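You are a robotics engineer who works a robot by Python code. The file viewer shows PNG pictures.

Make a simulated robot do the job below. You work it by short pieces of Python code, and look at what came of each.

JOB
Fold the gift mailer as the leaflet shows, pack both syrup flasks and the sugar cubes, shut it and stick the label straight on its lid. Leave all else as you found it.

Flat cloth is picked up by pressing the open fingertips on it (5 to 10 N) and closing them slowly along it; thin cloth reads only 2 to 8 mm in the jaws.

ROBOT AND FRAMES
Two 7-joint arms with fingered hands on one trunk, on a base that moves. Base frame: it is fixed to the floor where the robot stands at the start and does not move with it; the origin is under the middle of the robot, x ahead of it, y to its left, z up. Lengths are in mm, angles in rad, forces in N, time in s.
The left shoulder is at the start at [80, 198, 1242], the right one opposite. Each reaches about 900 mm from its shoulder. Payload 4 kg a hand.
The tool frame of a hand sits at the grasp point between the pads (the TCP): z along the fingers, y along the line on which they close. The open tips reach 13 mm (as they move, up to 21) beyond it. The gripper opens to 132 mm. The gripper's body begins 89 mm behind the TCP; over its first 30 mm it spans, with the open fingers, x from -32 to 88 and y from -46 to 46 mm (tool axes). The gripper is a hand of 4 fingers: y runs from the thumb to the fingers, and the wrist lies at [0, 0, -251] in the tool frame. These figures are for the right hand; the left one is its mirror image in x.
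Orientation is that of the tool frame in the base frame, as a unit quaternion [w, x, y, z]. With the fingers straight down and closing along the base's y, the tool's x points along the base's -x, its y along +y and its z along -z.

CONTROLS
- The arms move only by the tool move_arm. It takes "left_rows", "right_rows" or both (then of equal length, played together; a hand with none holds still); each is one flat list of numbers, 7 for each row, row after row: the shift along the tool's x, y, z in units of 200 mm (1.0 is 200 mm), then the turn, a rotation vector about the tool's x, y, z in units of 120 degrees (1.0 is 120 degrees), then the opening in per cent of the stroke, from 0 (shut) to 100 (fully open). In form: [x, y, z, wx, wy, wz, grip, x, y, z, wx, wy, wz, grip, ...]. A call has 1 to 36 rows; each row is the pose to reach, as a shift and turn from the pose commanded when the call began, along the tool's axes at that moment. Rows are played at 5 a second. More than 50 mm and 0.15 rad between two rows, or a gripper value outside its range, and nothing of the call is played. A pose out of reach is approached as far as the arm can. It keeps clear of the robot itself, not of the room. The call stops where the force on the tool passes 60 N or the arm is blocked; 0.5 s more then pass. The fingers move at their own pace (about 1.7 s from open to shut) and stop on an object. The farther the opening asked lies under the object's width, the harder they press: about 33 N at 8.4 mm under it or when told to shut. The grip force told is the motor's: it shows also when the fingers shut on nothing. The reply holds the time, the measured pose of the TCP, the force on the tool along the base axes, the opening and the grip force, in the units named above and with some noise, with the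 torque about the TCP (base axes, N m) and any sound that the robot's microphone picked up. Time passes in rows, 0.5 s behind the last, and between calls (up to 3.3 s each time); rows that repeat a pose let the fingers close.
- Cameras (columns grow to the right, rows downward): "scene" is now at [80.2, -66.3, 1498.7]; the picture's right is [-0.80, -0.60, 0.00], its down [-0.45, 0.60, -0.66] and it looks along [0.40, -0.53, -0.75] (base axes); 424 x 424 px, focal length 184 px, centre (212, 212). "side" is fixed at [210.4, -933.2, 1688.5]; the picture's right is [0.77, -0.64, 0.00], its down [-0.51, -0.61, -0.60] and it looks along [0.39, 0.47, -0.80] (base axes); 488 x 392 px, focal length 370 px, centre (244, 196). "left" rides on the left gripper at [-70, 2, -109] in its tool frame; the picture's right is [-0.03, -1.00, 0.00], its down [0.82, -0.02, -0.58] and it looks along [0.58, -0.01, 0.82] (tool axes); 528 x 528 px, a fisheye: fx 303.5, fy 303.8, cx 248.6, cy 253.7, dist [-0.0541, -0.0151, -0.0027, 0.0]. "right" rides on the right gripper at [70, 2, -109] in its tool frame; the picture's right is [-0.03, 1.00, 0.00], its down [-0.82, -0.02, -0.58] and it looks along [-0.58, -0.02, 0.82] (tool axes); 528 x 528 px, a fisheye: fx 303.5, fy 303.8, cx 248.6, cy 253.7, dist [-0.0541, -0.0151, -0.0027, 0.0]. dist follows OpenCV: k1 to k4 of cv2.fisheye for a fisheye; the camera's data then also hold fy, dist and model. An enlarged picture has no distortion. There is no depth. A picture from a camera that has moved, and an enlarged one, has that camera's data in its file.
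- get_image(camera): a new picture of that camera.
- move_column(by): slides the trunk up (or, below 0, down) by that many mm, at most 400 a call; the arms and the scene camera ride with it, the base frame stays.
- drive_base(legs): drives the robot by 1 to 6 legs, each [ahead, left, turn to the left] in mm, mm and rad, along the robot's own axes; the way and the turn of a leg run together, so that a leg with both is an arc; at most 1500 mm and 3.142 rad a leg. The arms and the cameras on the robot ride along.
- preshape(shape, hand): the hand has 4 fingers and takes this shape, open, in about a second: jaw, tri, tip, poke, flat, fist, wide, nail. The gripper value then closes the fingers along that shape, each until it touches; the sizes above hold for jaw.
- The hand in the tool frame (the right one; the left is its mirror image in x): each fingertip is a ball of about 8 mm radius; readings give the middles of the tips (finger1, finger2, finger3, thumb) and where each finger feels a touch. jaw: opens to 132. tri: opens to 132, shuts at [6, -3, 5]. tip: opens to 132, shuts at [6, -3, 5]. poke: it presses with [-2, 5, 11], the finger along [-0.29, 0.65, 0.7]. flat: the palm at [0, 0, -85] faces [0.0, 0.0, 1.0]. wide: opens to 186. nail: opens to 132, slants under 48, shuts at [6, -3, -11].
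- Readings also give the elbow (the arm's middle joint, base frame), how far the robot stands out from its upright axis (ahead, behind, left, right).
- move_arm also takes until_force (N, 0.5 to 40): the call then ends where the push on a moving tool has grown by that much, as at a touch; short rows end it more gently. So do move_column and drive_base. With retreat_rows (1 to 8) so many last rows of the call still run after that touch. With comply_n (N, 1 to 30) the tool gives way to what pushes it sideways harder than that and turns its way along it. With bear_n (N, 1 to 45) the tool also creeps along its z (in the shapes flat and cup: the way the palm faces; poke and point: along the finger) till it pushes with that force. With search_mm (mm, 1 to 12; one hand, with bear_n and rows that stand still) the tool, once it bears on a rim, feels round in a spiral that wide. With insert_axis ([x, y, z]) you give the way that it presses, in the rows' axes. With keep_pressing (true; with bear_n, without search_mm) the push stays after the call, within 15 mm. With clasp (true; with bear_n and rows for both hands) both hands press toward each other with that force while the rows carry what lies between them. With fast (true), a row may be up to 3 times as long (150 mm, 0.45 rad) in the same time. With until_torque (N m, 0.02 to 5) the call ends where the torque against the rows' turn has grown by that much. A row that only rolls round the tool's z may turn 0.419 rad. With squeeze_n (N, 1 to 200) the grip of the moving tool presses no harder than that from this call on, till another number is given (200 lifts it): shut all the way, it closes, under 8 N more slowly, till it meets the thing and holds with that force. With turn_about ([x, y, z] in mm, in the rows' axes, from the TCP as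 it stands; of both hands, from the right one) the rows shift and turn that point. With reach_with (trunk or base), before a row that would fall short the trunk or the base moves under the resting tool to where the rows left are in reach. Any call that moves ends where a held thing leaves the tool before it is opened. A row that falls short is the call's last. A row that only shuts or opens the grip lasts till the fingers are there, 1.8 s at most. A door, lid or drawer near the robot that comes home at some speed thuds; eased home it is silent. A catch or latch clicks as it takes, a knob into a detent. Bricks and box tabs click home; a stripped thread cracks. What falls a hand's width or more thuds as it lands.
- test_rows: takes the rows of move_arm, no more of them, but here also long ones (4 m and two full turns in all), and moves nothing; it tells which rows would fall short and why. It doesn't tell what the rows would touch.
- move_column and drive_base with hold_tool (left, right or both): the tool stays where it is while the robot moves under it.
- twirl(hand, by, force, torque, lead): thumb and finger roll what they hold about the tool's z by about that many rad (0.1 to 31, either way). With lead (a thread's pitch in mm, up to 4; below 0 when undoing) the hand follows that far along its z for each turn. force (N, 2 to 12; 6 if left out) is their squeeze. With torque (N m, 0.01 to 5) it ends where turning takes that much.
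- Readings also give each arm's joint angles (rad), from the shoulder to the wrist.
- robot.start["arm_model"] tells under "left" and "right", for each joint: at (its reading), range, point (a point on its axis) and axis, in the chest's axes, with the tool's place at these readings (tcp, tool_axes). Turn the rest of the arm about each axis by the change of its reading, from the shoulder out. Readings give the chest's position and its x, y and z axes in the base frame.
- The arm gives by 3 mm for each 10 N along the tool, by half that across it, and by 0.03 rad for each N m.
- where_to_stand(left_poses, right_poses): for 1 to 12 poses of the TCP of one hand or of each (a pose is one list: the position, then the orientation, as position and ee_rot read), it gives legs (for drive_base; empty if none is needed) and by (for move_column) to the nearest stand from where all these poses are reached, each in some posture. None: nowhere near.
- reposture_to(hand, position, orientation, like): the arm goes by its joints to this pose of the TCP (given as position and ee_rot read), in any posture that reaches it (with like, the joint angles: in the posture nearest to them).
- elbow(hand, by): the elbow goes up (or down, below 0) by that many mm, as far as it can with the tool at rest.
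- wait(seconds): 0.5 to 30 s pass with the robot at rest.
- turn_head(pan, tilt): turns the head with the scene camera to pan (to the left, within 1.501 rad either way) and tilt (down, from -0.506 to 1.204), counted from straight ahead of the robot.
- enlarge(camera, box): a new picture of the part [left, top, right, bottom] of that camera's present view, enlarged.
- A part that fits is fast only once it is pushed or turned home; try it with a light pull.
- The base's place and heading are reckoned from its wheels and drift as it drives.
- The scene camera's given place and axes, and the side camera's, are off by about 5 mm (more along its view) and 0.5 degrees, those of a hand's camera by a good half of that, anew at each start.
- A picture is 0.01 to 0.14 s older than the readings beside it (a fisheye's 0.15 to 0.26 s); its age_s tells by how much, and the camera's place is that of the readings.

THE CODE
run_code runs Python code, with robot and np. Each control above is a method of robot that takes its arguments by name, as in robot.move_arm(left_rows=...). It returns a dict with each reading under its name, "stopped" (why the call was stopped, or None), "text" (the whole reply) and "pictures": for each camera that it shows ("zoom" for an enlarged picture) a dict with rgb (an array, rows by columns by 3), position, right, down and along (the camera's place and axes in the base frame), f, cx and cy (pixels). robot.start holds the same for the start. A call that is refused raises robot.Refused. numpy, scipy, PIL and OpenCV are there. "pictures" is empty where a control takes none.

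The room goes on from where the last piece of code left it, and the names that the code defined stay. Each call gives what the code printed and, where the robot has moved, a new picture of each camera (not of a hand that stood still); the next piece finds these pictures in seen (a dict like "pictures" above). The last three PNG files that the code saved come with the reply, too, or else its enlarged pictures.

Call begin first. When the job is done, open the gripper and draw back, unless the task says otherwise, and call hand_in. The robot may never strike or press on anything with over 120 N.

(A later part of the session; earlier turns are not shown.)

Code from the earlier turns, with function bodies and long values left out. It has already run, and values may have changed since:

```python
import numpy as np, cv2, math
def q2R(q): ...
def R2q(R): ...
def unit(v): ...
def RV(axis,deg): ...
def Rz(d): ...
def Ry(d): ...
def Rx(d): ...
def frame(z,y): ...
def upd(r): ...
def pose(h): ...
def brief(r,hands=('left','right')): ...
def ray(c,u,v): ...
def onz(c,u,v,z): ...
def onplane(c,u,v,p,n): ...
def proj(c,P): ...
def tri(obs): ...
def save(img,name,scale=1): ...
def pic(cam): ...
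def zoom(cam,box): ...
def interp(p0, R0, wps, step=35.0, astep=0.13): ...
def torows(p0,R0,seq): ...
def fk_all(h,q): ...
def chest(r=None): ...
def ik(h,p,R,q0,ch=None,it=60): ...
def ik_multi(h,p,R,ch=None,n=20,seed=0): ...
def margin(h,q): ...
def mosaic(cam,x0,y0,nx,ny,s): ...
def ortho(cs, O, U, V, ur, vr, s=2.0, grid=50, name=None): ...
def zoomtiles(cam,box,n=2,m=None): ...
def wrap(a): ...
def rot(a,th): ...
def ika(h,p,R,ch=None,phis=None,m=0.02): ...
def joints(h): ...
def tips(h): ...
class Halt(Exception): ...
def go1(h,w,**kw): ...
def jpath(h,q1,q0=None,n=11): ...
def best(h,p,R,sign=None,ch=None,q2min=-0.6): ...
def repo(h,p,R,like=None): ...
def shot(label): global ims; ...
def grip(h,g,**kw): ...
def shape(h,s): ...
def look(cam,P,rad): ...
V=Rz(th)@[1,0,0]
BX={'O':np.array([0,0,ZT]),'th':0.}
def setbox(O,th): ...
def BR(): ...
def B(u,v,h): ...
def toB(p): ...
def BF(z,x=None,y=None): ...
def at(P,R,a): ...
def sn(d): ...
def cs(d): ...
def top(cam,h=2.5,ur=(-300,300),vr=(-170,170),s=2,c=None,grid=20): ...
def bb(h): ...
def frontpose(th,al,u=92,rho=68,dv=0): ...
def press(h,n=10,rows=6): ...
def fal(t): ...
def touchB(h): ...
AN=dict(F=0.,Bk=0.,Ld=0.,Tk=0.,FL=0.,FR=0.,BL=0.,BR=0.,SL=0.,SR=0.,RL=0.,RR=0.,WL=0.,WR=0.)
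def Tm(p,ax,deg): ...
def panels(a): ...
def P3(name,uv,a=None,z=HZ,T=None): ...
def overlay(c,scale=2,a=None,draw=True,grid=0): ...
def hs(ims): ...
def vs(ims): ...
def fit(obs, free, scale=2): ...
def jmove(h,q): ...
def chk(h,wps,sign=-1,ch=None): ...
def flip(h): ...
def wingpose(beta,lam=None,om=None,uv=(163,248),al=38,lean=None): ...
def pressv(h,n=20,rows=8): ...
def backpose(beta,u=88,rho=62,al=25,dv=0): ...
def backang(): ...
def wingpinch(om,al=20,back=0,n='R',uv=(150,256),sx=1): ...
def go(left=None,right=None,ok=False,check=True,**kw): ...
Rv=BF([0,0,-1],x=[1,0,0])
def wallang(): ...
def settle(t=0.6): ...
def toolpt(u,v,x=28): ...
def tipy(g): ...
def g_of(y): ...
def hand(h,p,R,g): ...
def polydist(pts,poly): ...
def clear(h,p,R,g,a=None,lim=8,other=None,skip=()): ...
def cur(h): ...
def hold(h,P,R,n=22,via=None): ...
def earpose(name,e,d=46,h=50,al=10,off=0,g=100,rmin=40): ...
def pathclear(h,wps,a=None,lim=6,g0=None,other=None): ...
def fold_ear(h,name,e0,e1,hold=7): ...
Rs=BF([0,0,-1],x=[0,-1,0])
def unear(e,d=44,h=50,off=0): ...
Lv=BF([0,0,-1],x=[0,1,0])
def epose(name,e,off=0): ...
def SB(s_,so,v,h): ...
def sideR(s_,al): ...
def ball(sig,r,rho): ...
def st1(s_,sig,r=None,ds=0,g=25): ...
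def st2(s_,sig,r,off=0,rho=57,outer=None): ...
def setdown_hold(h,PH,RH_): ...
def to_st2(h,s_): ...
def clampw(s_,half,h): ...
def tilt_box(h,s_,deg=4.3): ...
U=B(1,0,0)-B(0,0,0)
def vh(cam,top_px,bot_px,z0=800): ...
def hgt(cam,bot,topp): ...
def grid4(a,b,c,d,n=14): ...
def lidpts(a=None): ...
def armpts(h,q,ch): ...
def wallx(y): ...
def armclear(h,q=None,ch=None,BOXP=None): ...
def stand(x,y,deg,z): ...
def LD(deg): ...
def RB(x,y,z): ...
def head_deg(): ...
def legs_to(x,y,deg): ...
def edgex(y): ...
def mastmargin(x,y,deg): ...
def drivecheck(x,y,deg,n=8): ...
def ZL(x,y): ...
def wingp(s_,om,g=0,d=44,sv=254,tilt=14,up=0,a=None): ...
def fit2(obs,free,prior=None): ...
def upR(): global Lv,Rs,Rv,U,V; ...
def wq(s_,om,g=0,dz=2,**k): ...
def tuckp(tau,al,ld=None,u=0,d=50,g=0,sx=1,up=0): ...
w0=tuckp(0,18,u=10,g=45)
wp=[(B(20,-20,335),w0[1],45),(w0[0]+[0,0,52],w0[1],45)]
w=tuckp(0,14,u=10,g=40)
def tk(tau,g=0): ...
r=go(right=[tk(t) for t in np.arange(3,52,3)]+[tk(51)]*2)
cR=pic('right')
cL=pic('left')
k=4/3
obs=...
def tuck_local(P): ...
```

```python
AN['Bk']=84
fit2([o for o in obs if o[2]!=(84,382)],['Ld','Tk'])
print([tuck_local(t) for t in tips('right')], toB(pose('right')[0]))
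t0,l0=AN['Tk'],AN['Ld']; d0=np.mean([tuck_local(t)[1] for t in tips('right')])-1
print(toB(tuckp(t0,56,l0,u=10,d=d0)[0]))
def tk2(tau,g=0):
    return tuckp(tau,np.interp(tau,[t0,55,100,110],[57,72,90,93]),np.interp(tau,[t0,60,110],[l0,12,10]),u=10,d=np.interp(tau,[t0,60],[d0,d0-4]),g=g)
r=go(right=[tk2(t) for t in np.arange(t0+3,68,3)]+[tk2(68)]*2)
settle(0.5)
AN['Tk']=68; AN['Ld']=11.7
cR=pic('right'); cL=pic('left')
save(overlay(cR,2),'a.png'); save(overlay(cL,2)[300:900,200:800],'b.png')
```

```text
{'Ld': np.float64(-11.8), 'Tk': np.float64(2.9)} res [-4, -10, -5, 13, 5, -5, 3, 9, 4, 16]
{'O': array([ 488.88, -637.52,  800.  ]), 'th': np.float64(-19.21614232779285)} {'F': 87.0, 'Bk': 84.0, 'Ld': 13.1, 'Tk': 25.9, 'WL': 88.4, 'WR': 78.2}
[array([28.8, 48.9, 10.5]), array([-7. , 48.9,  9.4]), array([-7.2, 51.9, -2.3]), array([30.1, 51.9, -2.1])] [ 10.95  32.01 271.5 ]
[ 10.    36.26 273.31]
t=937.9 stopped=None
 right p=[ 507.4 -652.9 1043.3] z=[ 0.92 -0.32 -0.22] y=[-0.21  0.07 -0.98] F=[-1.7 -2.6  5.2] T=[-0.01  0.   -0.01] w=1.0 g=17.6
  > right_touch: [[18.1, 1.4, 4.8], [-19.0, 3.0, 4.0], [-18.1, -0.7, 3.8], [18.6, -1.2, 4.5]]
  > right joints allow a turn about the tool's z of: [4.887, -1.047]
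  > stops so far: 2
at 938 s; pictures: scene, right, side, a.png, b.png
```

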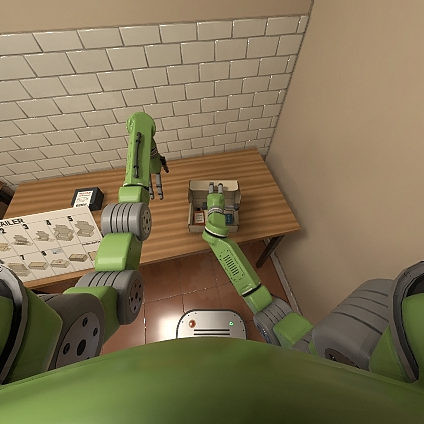

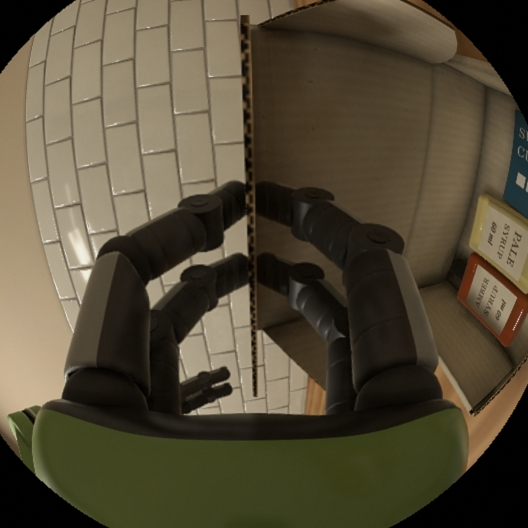

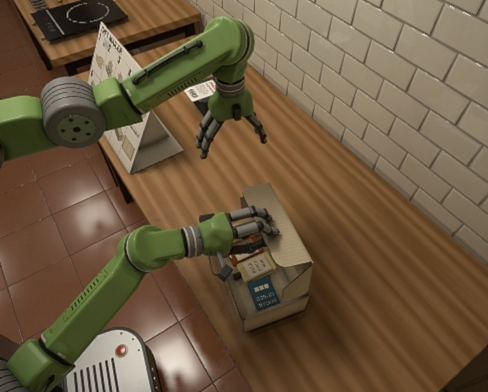

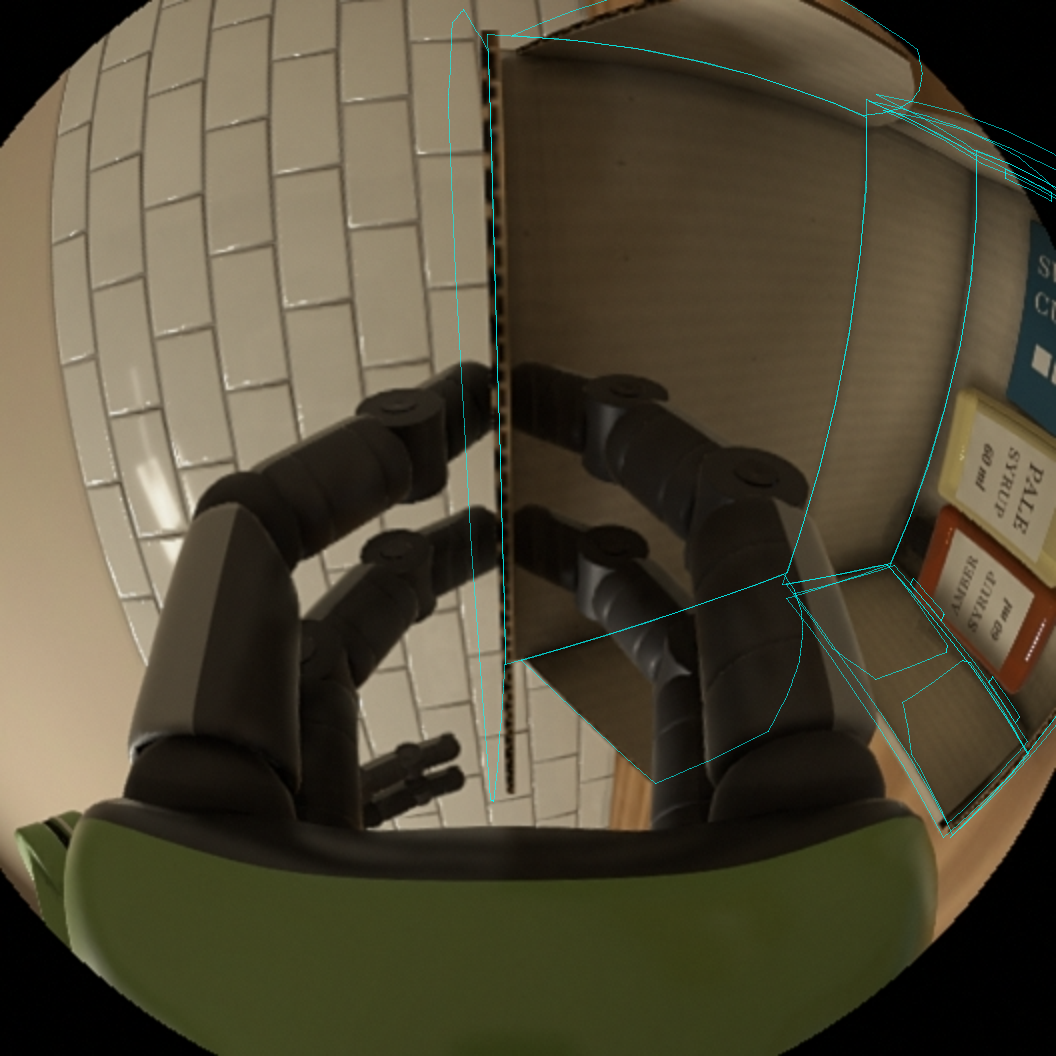

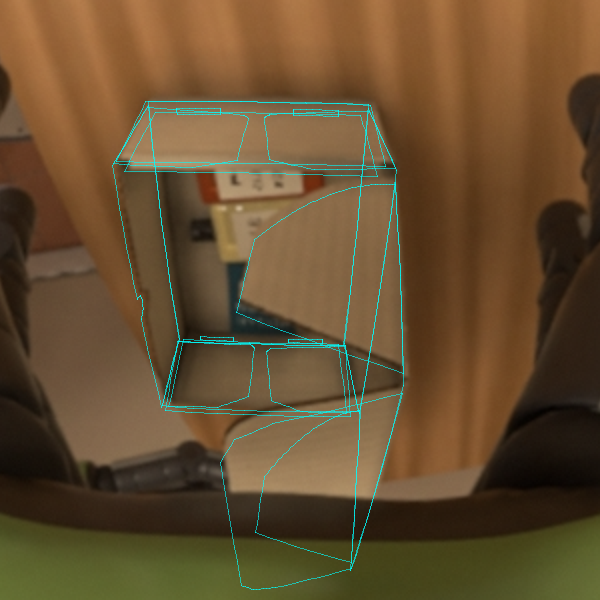

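```python
obs=[(cR,'Ld',(110,306.5),(500,52)),(cR,'Ld',(-110,306.5),(510,662)),(cR,'WR',(182,223.5),(914,66)),(cR,'F',(-118,-157.5),(943,828)),(cR,'Tk',(-84,382),(510,785))]
fit2(obs,['Ld','Tk','u','v'])
print([tuck_local(t) for t in tips('right')], toB(pose('right')[0]))
t0,l0=AN['Tk'],AN['Ld']; d0=np.mean([tuck_local(t)[1] for t in tips('right')]); u0=toB(pose('right')[0])[0]
def tk3(tau,g=0):
    return tuckp(tau,np.interp(tau,[t0,103],[77.5,95]),l0,u=u0,d=d0,g=g)
print(toB(tk3(t0)[0]))
r=go(right=[tk3(t) for t in np.arange(t0+3,102,3)]+[tk3(102)]*2)
settle(0.5)
AN['Tk']=100
cR=pic('right'); cL=pic('left')
save(overlay(cR,2),'a.png'); save(overlay(cL,2)[300:900,200:800],'b.png')
```

```text
{'Ld': np.float64(2.5), 'Tk': np.float64(1.8), 'u': np.float64(-3.8), 'v': np.float64(9.6)} res [-11, -3, -4, 2, -6, -4, -6, -2, 0, 11]
{'O': array([ 499.24, -637.09,  800.  ]), 'th': np.float64(-19.21614232779285)} {'F': 87.0, 'Bk': 84.0, 'Ld': 14.2, 'Tk': 69.8, 'WL': 88.4, 'WR': 78.2}
[array([29.8, 47.6,  3.7]), array([-5.4, 49.5,  3.6]), array([-6. , 48.3, -8.7]), array([31.5, 47.9, -9.2])] [ 12.24  12.91 243.2 ]
[ 12.24  12.48 240.19]
t=940.9 stopped=None
 right p=[ 509.8 -654.6 1013.4] z=[ 0.94 -0.33  0.08] y=[ 0.08 -0.03 -1.  ] F=[-1.1 -2.4  6.9] T=[-0.05 -0.18  0.1 ] w=1.7 g=18.6
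  > right_touch: [[18.1, 3.0, 4.0], [-18.2, 2.9, 3.2], [-18.9, -1.2, 6.6], [19.5, -0.9, 4.4]]
  > right joints allow a turn about the tool's z of: [4.014, -2.443]
  > stops so far: 2
at 941 s; pictures: scene, right, side, a.png, b.png
```

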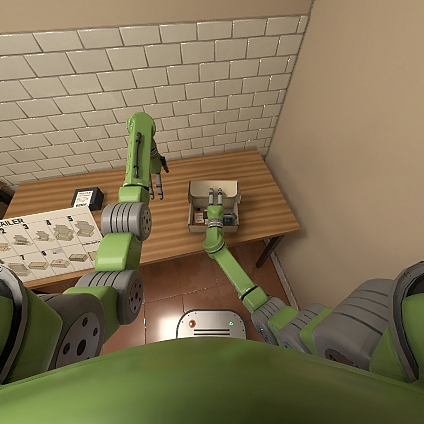

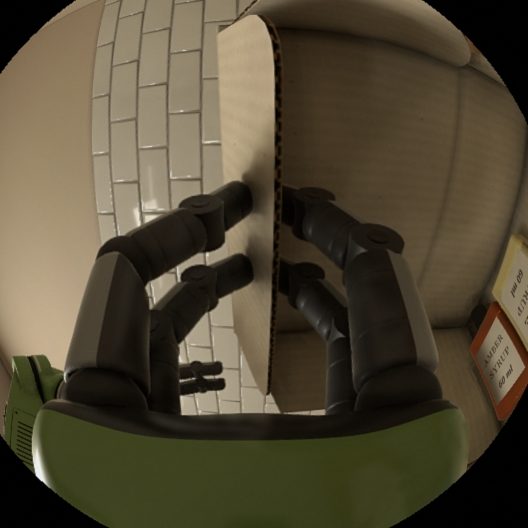

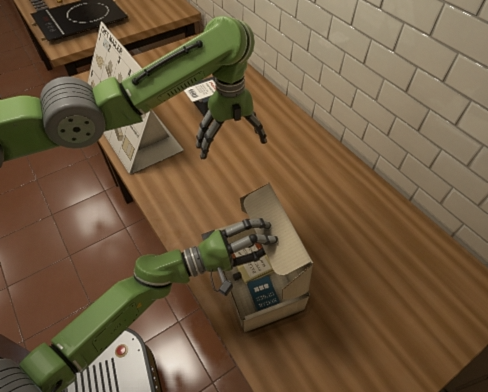

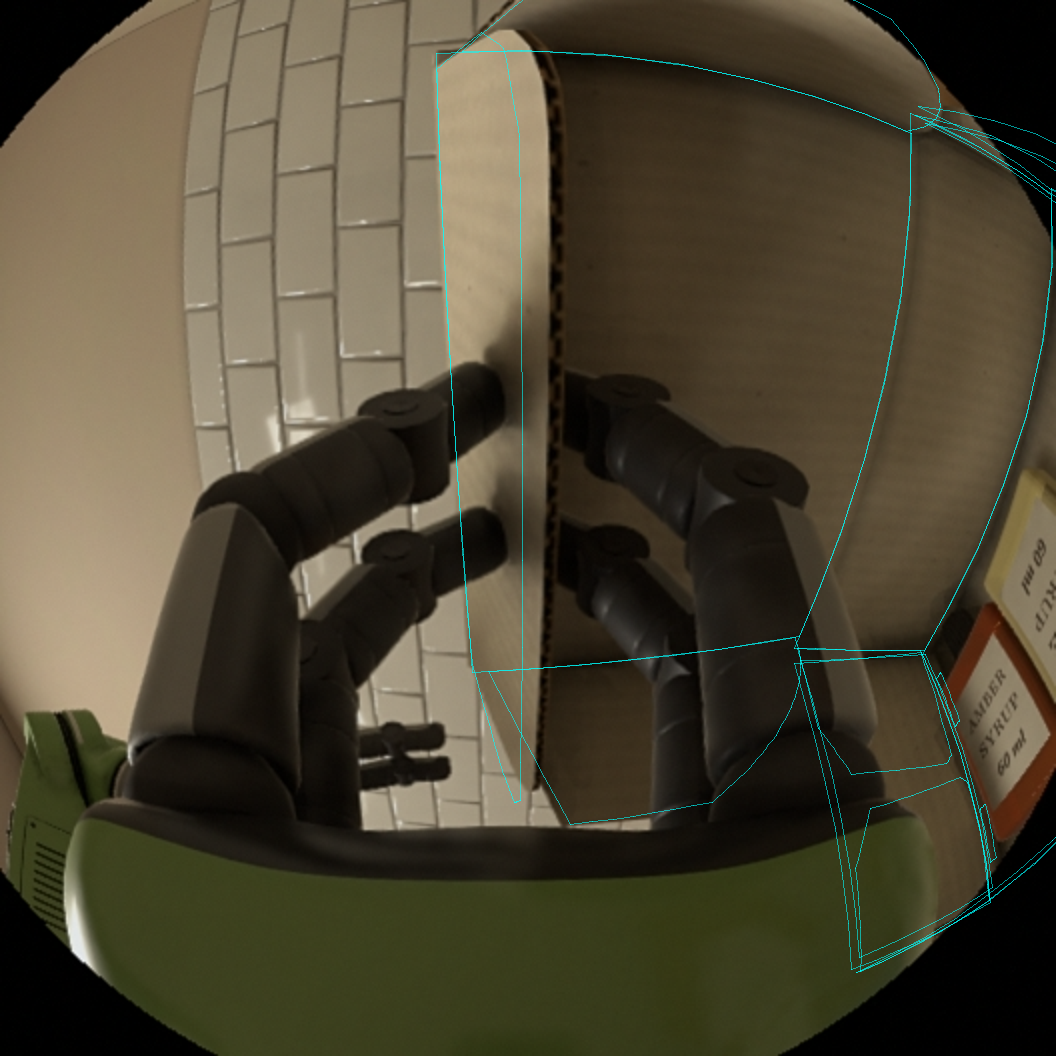

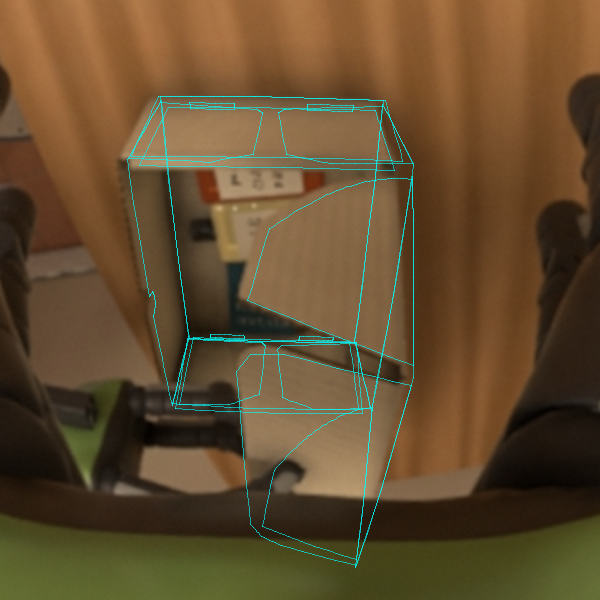

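```python
wp=[tk3(t) for t in np.arange(98,72,-4)]
wl=tk3(74)
wp+=[(wl[0],wl[1],12),(wl[0],wl[1],25),(wl[0],wl[1],35),(wl[0],wl[1],35),(wl[0]-wl[1][:,2]*60,wl[1],35)]
go(right=wp)
setbox(np.array([488.88,-637.52,800.]),BX['th']); AN['Tk']=72; AN['Ld']=3
w=tuckp(0,40); 
go(right=[(B(60,-70,290),w[1],60),(B(170,-30,290),Rv,100),(B(230,10,270),Rv,100)],quiet=True)
settle(1.0)
cR=pic('right'); cL=pic('left')
save(overlay(cR,2),'a.png'); save(overlay(cL,2),'b.png')
```

```text
t=946.7 stopped=None
 right p=[ 450.3 -633.3 1041.3] z=[ 0.93 -0.32 -0.18] y=[-0.17  0.06 -0.98] F=[ 0.5  0.3 -0.1] T=[-0.04  0.01 -0.01] w=45.2 g=0.0
  > right joints allow a turn about the tool's z of: [4.712, -1.222]
  > stops so far: 2
at 951 s; pictures: scene, right, side, a.png, b.png
```

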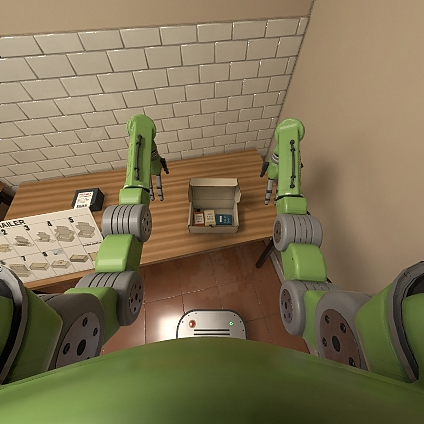

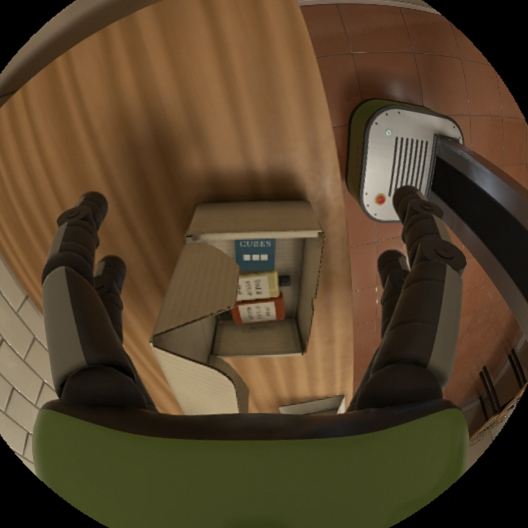

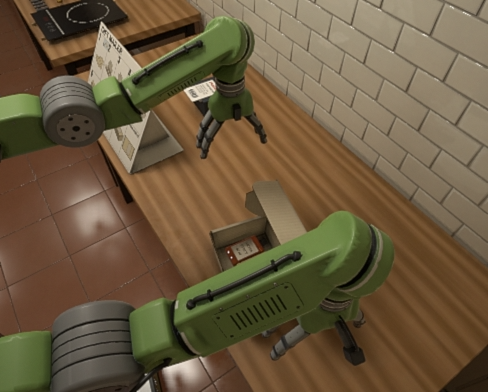

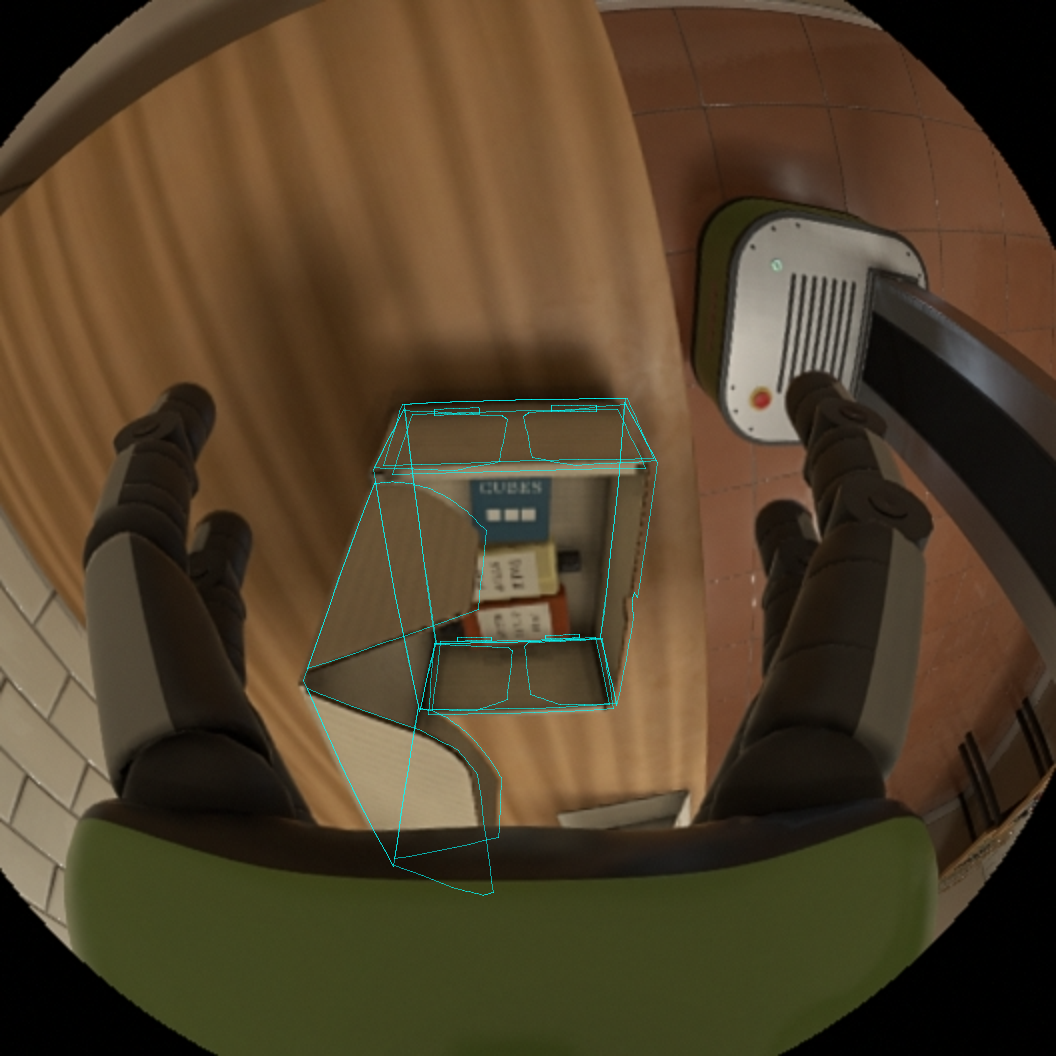

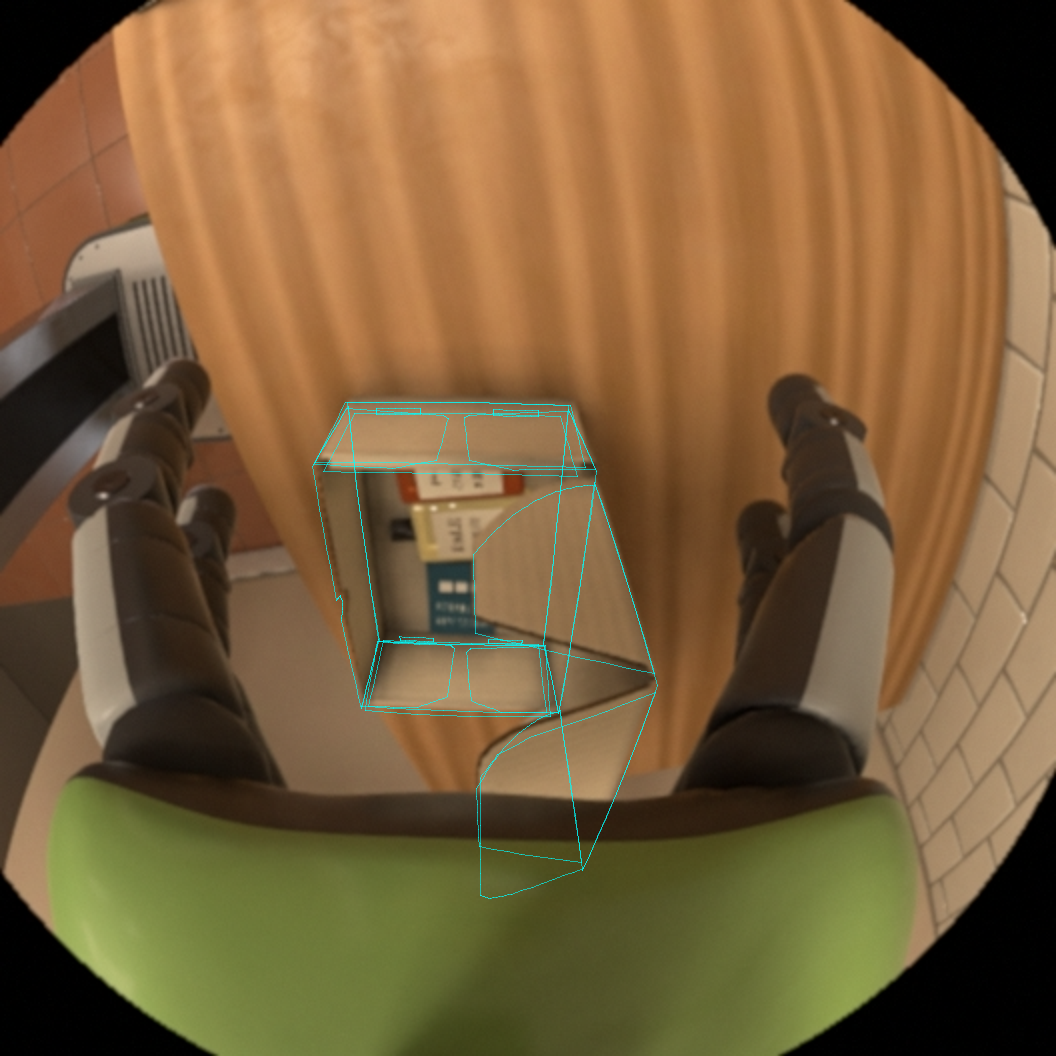

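```python
setbox(B(0,1.5,0),BX['th']); AN.update(Tk=74,Ld=2.5,F=88.5); upR()
def LA(phi,tau,bk=86):
    a=dict(AN); a.update(Bk=bk,Ld=180-bk-phi,Tk=tau); return a
def lidpt(a,s,off=0,u=0): return np.ravel(P3('Ld',(u,157.5+s),a,1.25-off))
def tkpt(a,d,off=0,u=0): return np.ravel(P3('Tk',(u,306.5+d),a,1.25-off))
def onepair(A,al,g):
    z=V*sn(al)+np.array([0,0,-cs(al)]); R=np.column_stack([U,np.cross(z,U),z])   # tool y points to the front
    return (A+R[:,1]*tipy(g)-z*5,R,g)
def corner(phi,tau,u=-20,sA=108,dB=45,bk=86):
    a=LA(phi,tau,bk); A=lidpt(a,sA,9.25,u); Bp=tkpt(a,dB,9.25,u)
    y=unit(Bp-A); z=np.cross(U,y); R=np.column_stack([U,y,z])
    return ((A+Bp)/2-z*5,R,float(g_of(np.linalg.norm(A-Bp)/2)))
print('y dir',onepair(B(0,0,0),0,100)[1][:,1]@V, tipy(100))
for phi in (94,80,65,50,40):
    a=LA(phi,74); w=onepair(lidpt(a,112,9.25,-20),np.interp(phi,[40,60],[8,0]),100); print(phi,np.round(toB(w[0])),clear('left',w[0],w[1],100,a,lim=8),best('left',w[0],w[1],sign=-1))
for phi,tau in ((40,74),(38,90),(36,105),(30,105),(26,105),(23,105),(21,104)):
    a=LA(phi,tau); w=corner(phi,tau); print(phi,tau,np.round(toB(w[0])),'al',round(np.degrees(np.arcsin(w[1][:,2]@V))),'g',round(w[2]),'tip',np.round(toB(tkpt(a,75.5,1.25))[1:]),clear('left',w[0],w[1],w[2],a,lim=8),best('left',w[0],w[1],sign=-1))
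print('front wall inner top',toB(np.ravel(P3('F',(50,-157.5),AN,2.5))),'hinge',toB(lidpt(LA(30,90),0)))
```

```text
y dir -1.0000000000000382 74.0
94 [-20.  25. 198.] Ld:dist- -9(in) Tk:mid- -8(out) [-0.34  0.65  0.48  0.61  0.75 -2.17 -2.07]
80 [-20.  -2. 199.] Ld:mid- -5(out) Tk:mid- -5(out) [-0.35  0.49  0.6   0.72  0.83 -2.28 -1.98]
65 [-20. -31. 192.] Ld:tip- -0(out) Tk:mid- 5(out) [-0.37  0.38  0.59  0.91  0.91 -2.41 -1.88]
50 [-20. -57. 174.] Ld:tip- -0(out) [-0.4   0.16  0.75  0.97  0.81 -2.29 -1.93]
40 [-20. -72. 156.] Ld:tip- -0(out) [-0.43  0.18  0.45  1.33  0.78 -2.3  -1.91]
40 74 [-20. -34. 164.] al -1 g 49 tip [-95. 137.] Ld:tip- -0(out) Tk:tip+ -0(out) [-0.37  0.4   0.53  0.89  0.86 -2.32 -1.94]
38 90 [-20. -35. 155.] al 9 g 44 tip [-83. 115.] Ld:tip- -0(out) Tk:tip+ -0(out) [-0.4   0.24  0.51  1.14  0.68 -2.15 -2.03]
36 105 [-20. -33. 147.] al 19 g 39 tip [-67. 100.] Ld:tip- -0(out) Tk:tip+ -0(out) [-0.44  0.08  0.55  1.25  0.48 -1.91 -2.13]
30 105 [-20. -39. 134.] al 25 g 39 tip [-68.  84.] Ld:tip- -0(out) Tk:tip+ -0(out) [-0.47  0.06  0.39  1.43  0.37 -1.79 -2.16]
26 105 [-20. -43. 126.] al 29 g 39 tip [-67.  73.] Ld:tip- -0(out) Tk:tip+ -0(out) [-0.49 -0.09  0.58  1.33  0.25 -1.62 -2.19]
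23 105 [-20. -45. 119.] al 32 g 39 tip [-67.  66.] F:tip+ 8(in) Ld:tip- -0(out) Tk:tip+ -0(out) [-0.5  -0.06  0.42  1.45  0.2  -1.56 -2.2 ]
21 104 [-20. -46. 115.] al 34 g 40 tip [-67.  61.] F:tip+ 3(in) Ld:tip- -0(out) Tk:tip+ -0(out) [-0.51 -0.2   0.66  1.28  0.13 -1.45 -2.21]
front wall inner top [ 50.   -77.37  82.25] hinge [-0.   82.15 82.05]
at 951 s; pictures: none, as the robot has not moved
```

```python
def ph1(phi,off=0,s=118,up=0):
    a=LA(phi,74,np.interp(phi,[70,94],[88,84])); w=onepair(lidpt(a,s,9.25+off,-20),np.interp(phi,[40,60],[8,0]),100); return (w[0]+[0,0,up],w[1],100)
wp=[(B(-200,30,300),Rv,100),ph1(94,20,up=95),ph1(94,20)]
print(pathclear('left',wp,g0=100))
go(left=wp[:2],right=[(B(215,0,200),Rv,100)],quiet=True)
r=go(left=wp[2:],until_force=2.5,step=12,quiet=True); print(r['stopped'])
r=go(left=[ph1(p,np.interp(p,[70,94],[2,12])) for p in np.arange(92,67,-2)],until_force=4.5)
settle(0.6)
AN.update(Bk=88,Ld=180-88-68)
cR=pic('right'); cL=pic('left')
save(overlay(cR,2),'a.png'); save(overlay(cL,2),'b.png')
```

```text
None
None
t=962.0 stopped=None
 left p=[ 470.6 -608.4 1002.6] z=[ 0.   -0.01 -1.  ] y=[-0.95  0.32 -0.01] F=[ 0.4 -0.4  0.8] T=[-0.06 -0.1   0.  ] w=130.8 g=0.1
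  > left_touch: [-, -, [18.8, -58.3, -24.8], [-18.1, -65.8, 6.2]]
  > left joints allow a turn about the tool's z of: [1.222, -5.061]
  > stops so far: 2
at 963 s; pictures: scene, right, left, side, a.png, b.png
```

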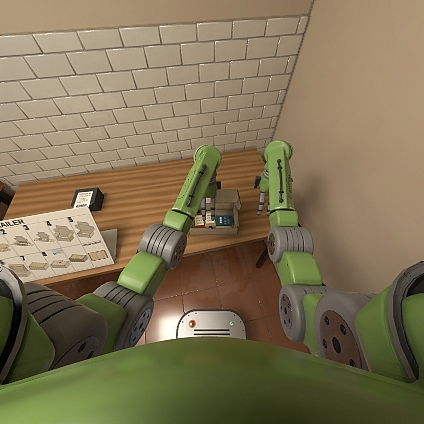

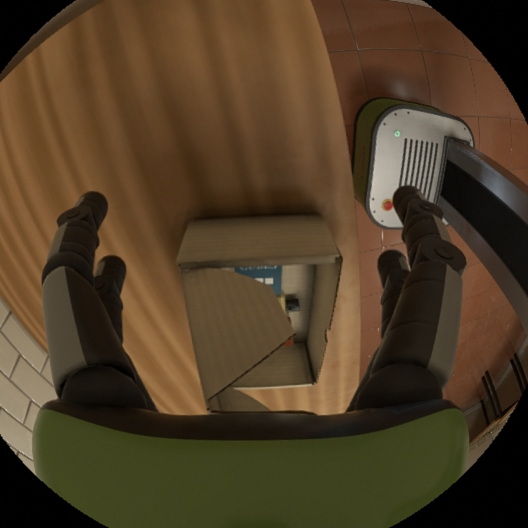

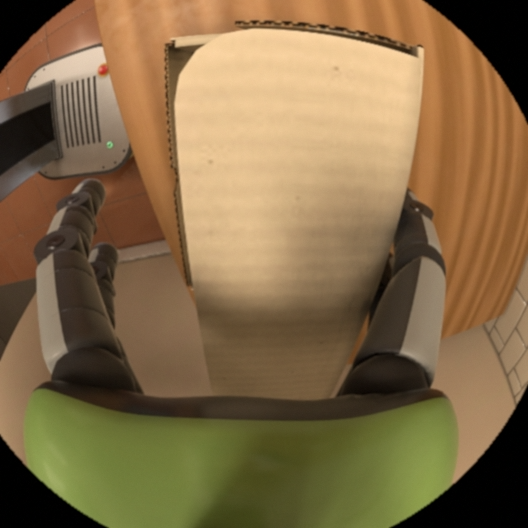

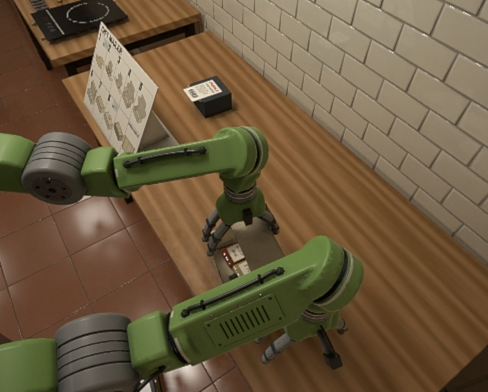

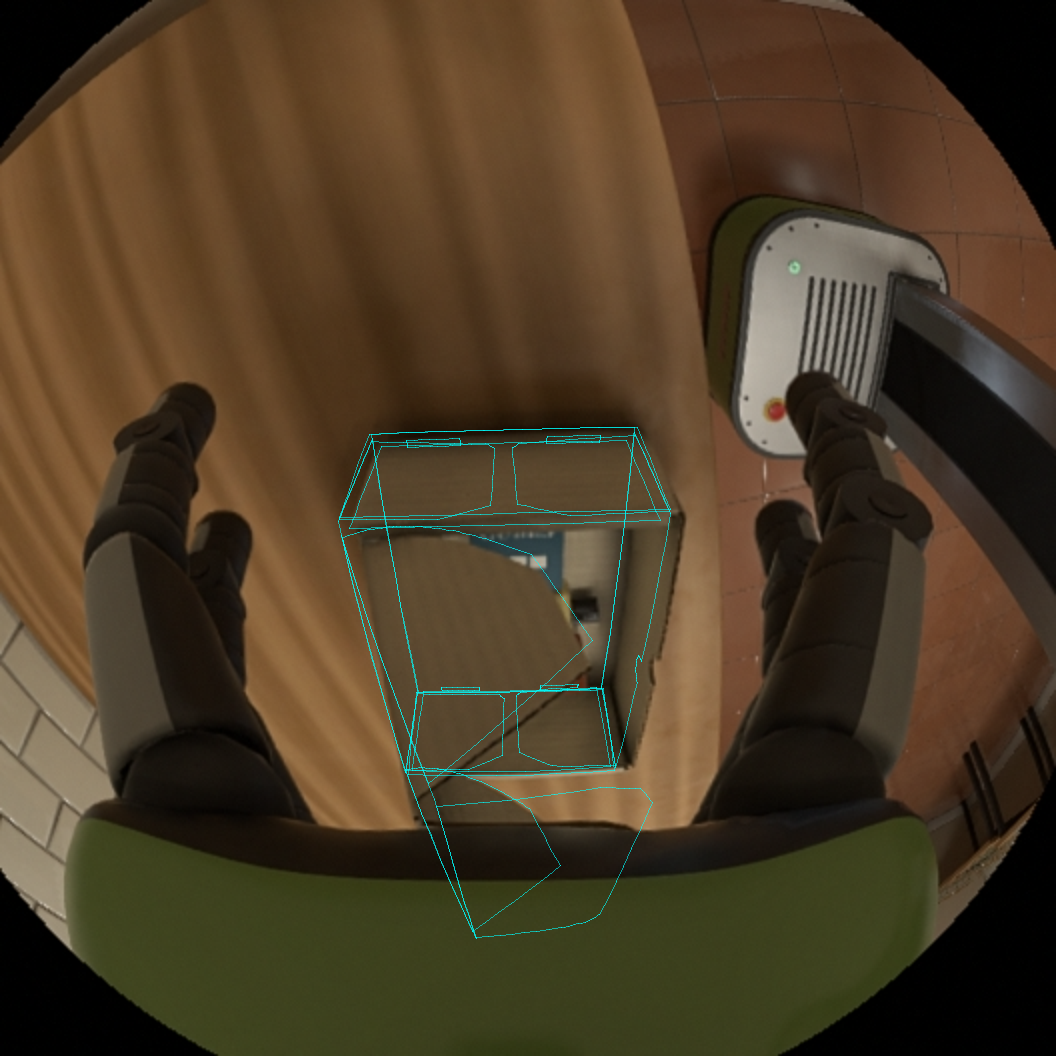

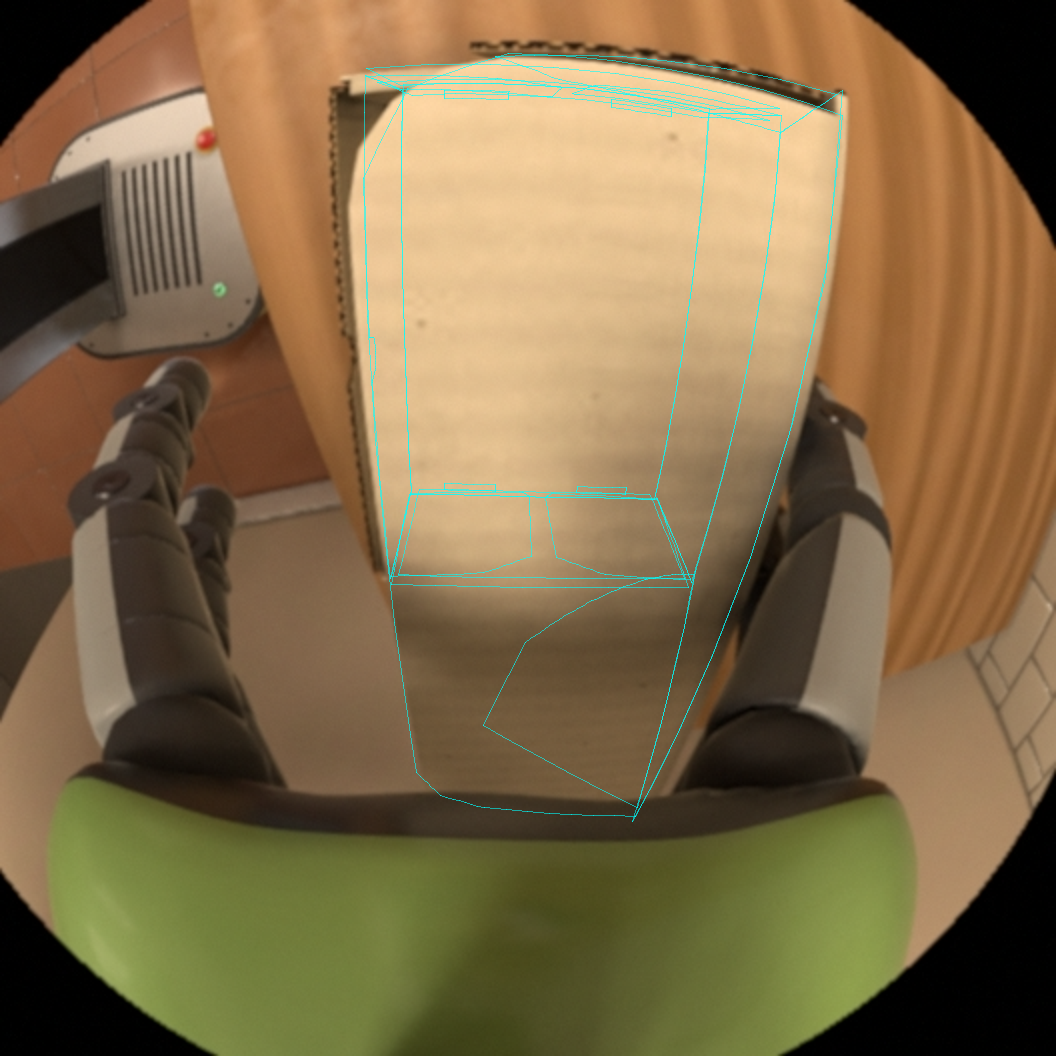

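```python
z1=zoom('right',[160,220,290,350])
obs=[(cR,'F',(118,-157.5),(683,514)),(cR,'F',(-118,-157.5),(630,765)),(cR,'SR',(202.5,78),(356,524)),(cR,'SR',(121,78),(386,440)),(cR,'WR',(182,275.5),(588,668)),(cR,'WR',(110,300),(420,797)),
(cL,'F',(-118,-157.5),(336,90),.5),(cL,'F',(118,-157.5),(380,570),.5),(cL,'Ld',(-110,306.5),(845,92),.5),(cL,'WL',(-182,275.5),(472,47),.5),(cL,'Tk',(-84,382),(357,160),.5)]
fit2(obs,['u','v','th','Ld','WR','WL','Tk']); upR()
save(z1['rgb'],'a.png',2); save(overlay(cR,2)[380:860,300:750],'b.png',2)
```

```text
{'u': np.float64(-2.1), 'v': np.float64(-9.2), 'th': np.float64(1.2), 'Ld': np.float64(-4.5), 'WR': np.float64(3.0), 'WL': np.float64(0.3), 'Tk': np.float64(5.1)} res [0, 0, 1, 2, -2, 0, -5, 0, 7, -1, -2, 0, -1, -6, -1, 4, 3, -8, 1, 0, 1, 6]
{'O': array([ 482.31, -632.98,  800.  ]), 'th': np.float64(-17.99554120103774)} {'F': 88.5, 'Bk': 88.0, 'Ld': 19.5, 'Tk': 79.1, 'WL': 88.8, 'WR': 81.2}
at 963 s; pictures: a.png, b.png
```

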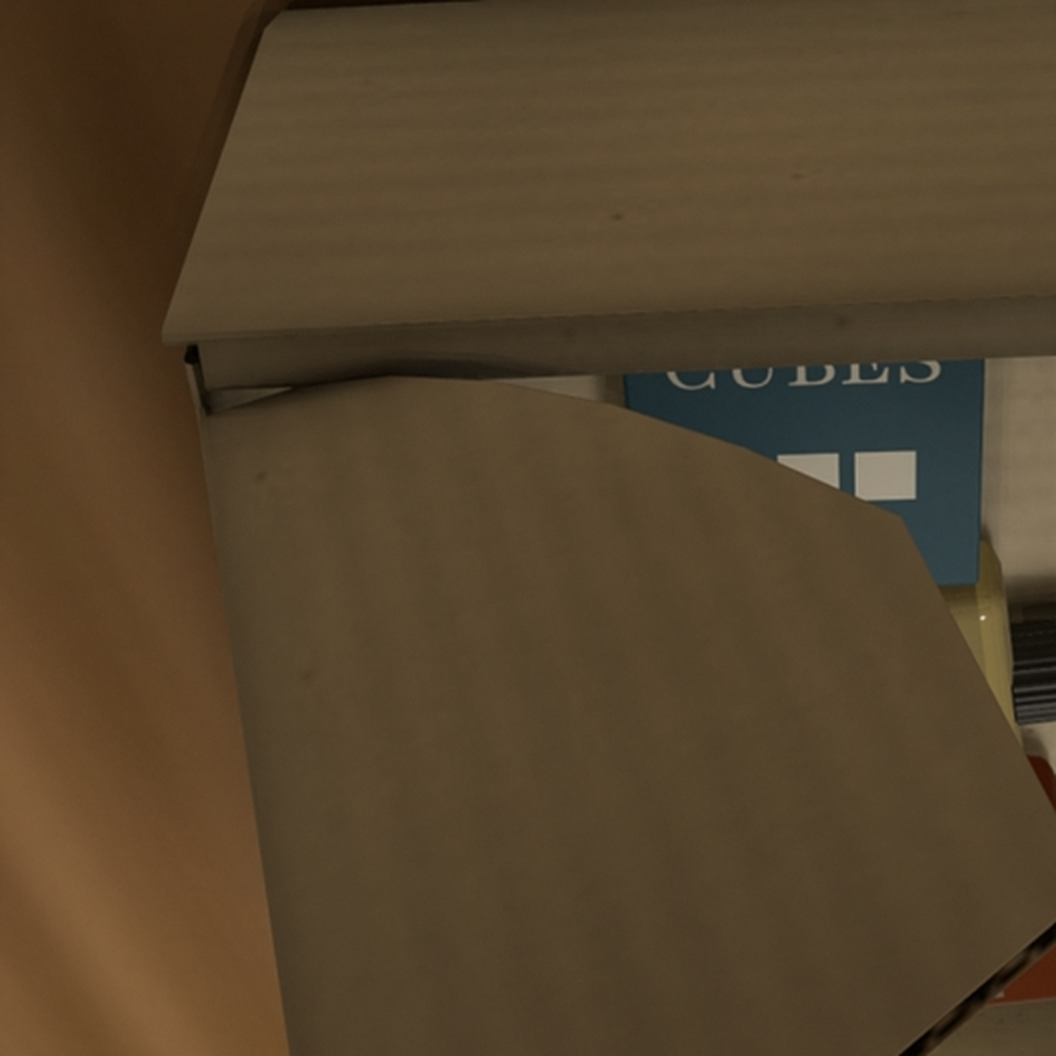

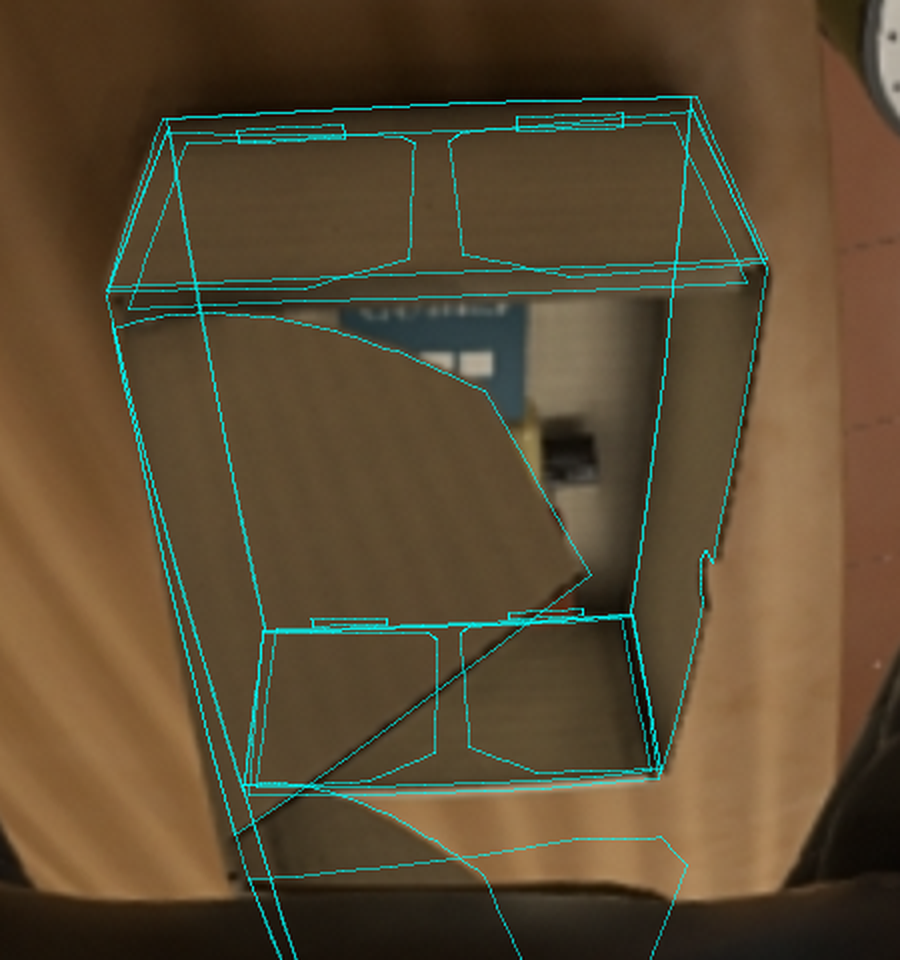

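```python
T=panels(AN); O=lidpt(AN,0); e=lidpt(AN,1)-O; n=lidpt(AN,0,1)-O
print([np.round([(t-O)@U,(t-O)@e,(t-O)@n],1) for t in tips('left')])
s0=np.mean([(t-O)@e for t in tips('left')[2:]]); print(s0)
def ph2(phi,s,off=0,al=0,g=100):
    a=LA(phi,76,88); return onepair(lidpt(a,s,9.25+off,-20),al,g)
r=go(left=[ph2(p,np.interp(p,[58,72],[s0-10,s0])) for p in np.arange(70,57,-2)],until_force=3.0)
settle(0.6)
AN.update(Ld=180-88-58)
cR=pic('right'); cL=pic('left')
z1=zoom('right',[160,220,290,350])
save(z1['rgb'],'a.png',1.5); save(overlay(cR,2)[380:860,300:750],'b.png',2)
```

```text
[array([ -37.6,  159.8, -130.4]), array([  -0.6,  160.7, -131.5]), array([  1.2, 115.9,  10.4]), array([-36.1, 114.5,  11.2])]
115.22917094300053
t=964.8 stopped=stopped in row 7 (left hand): the force on the tool changed by as much as was asked; the commanded pose now lies on the row's line, as far along as the tool got
 left p=[ 451.7 -602.5  986.3] z=[ 0.   -0.01 -1.  ] y=[-0.95  0.32 -0.  ] F=[ 0.3 -0.8  0.9] T=[ 0.    0.01 -0.02] w=131.1 g=0.1
  > left_touch: [-, -, [18.4, -53.0, -40.4], -]
  > left joints allow a turn about the tool's z of: [1.222, -5.061]
  > stops so far: 2
  > stopped in row 7 (left hand): the force on the tool changed by as much as was asked; the commanded pose now lies on the row's line, as far along as the tool got
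at 965 s; pictures: scene, left, side, a.png, b.png
```

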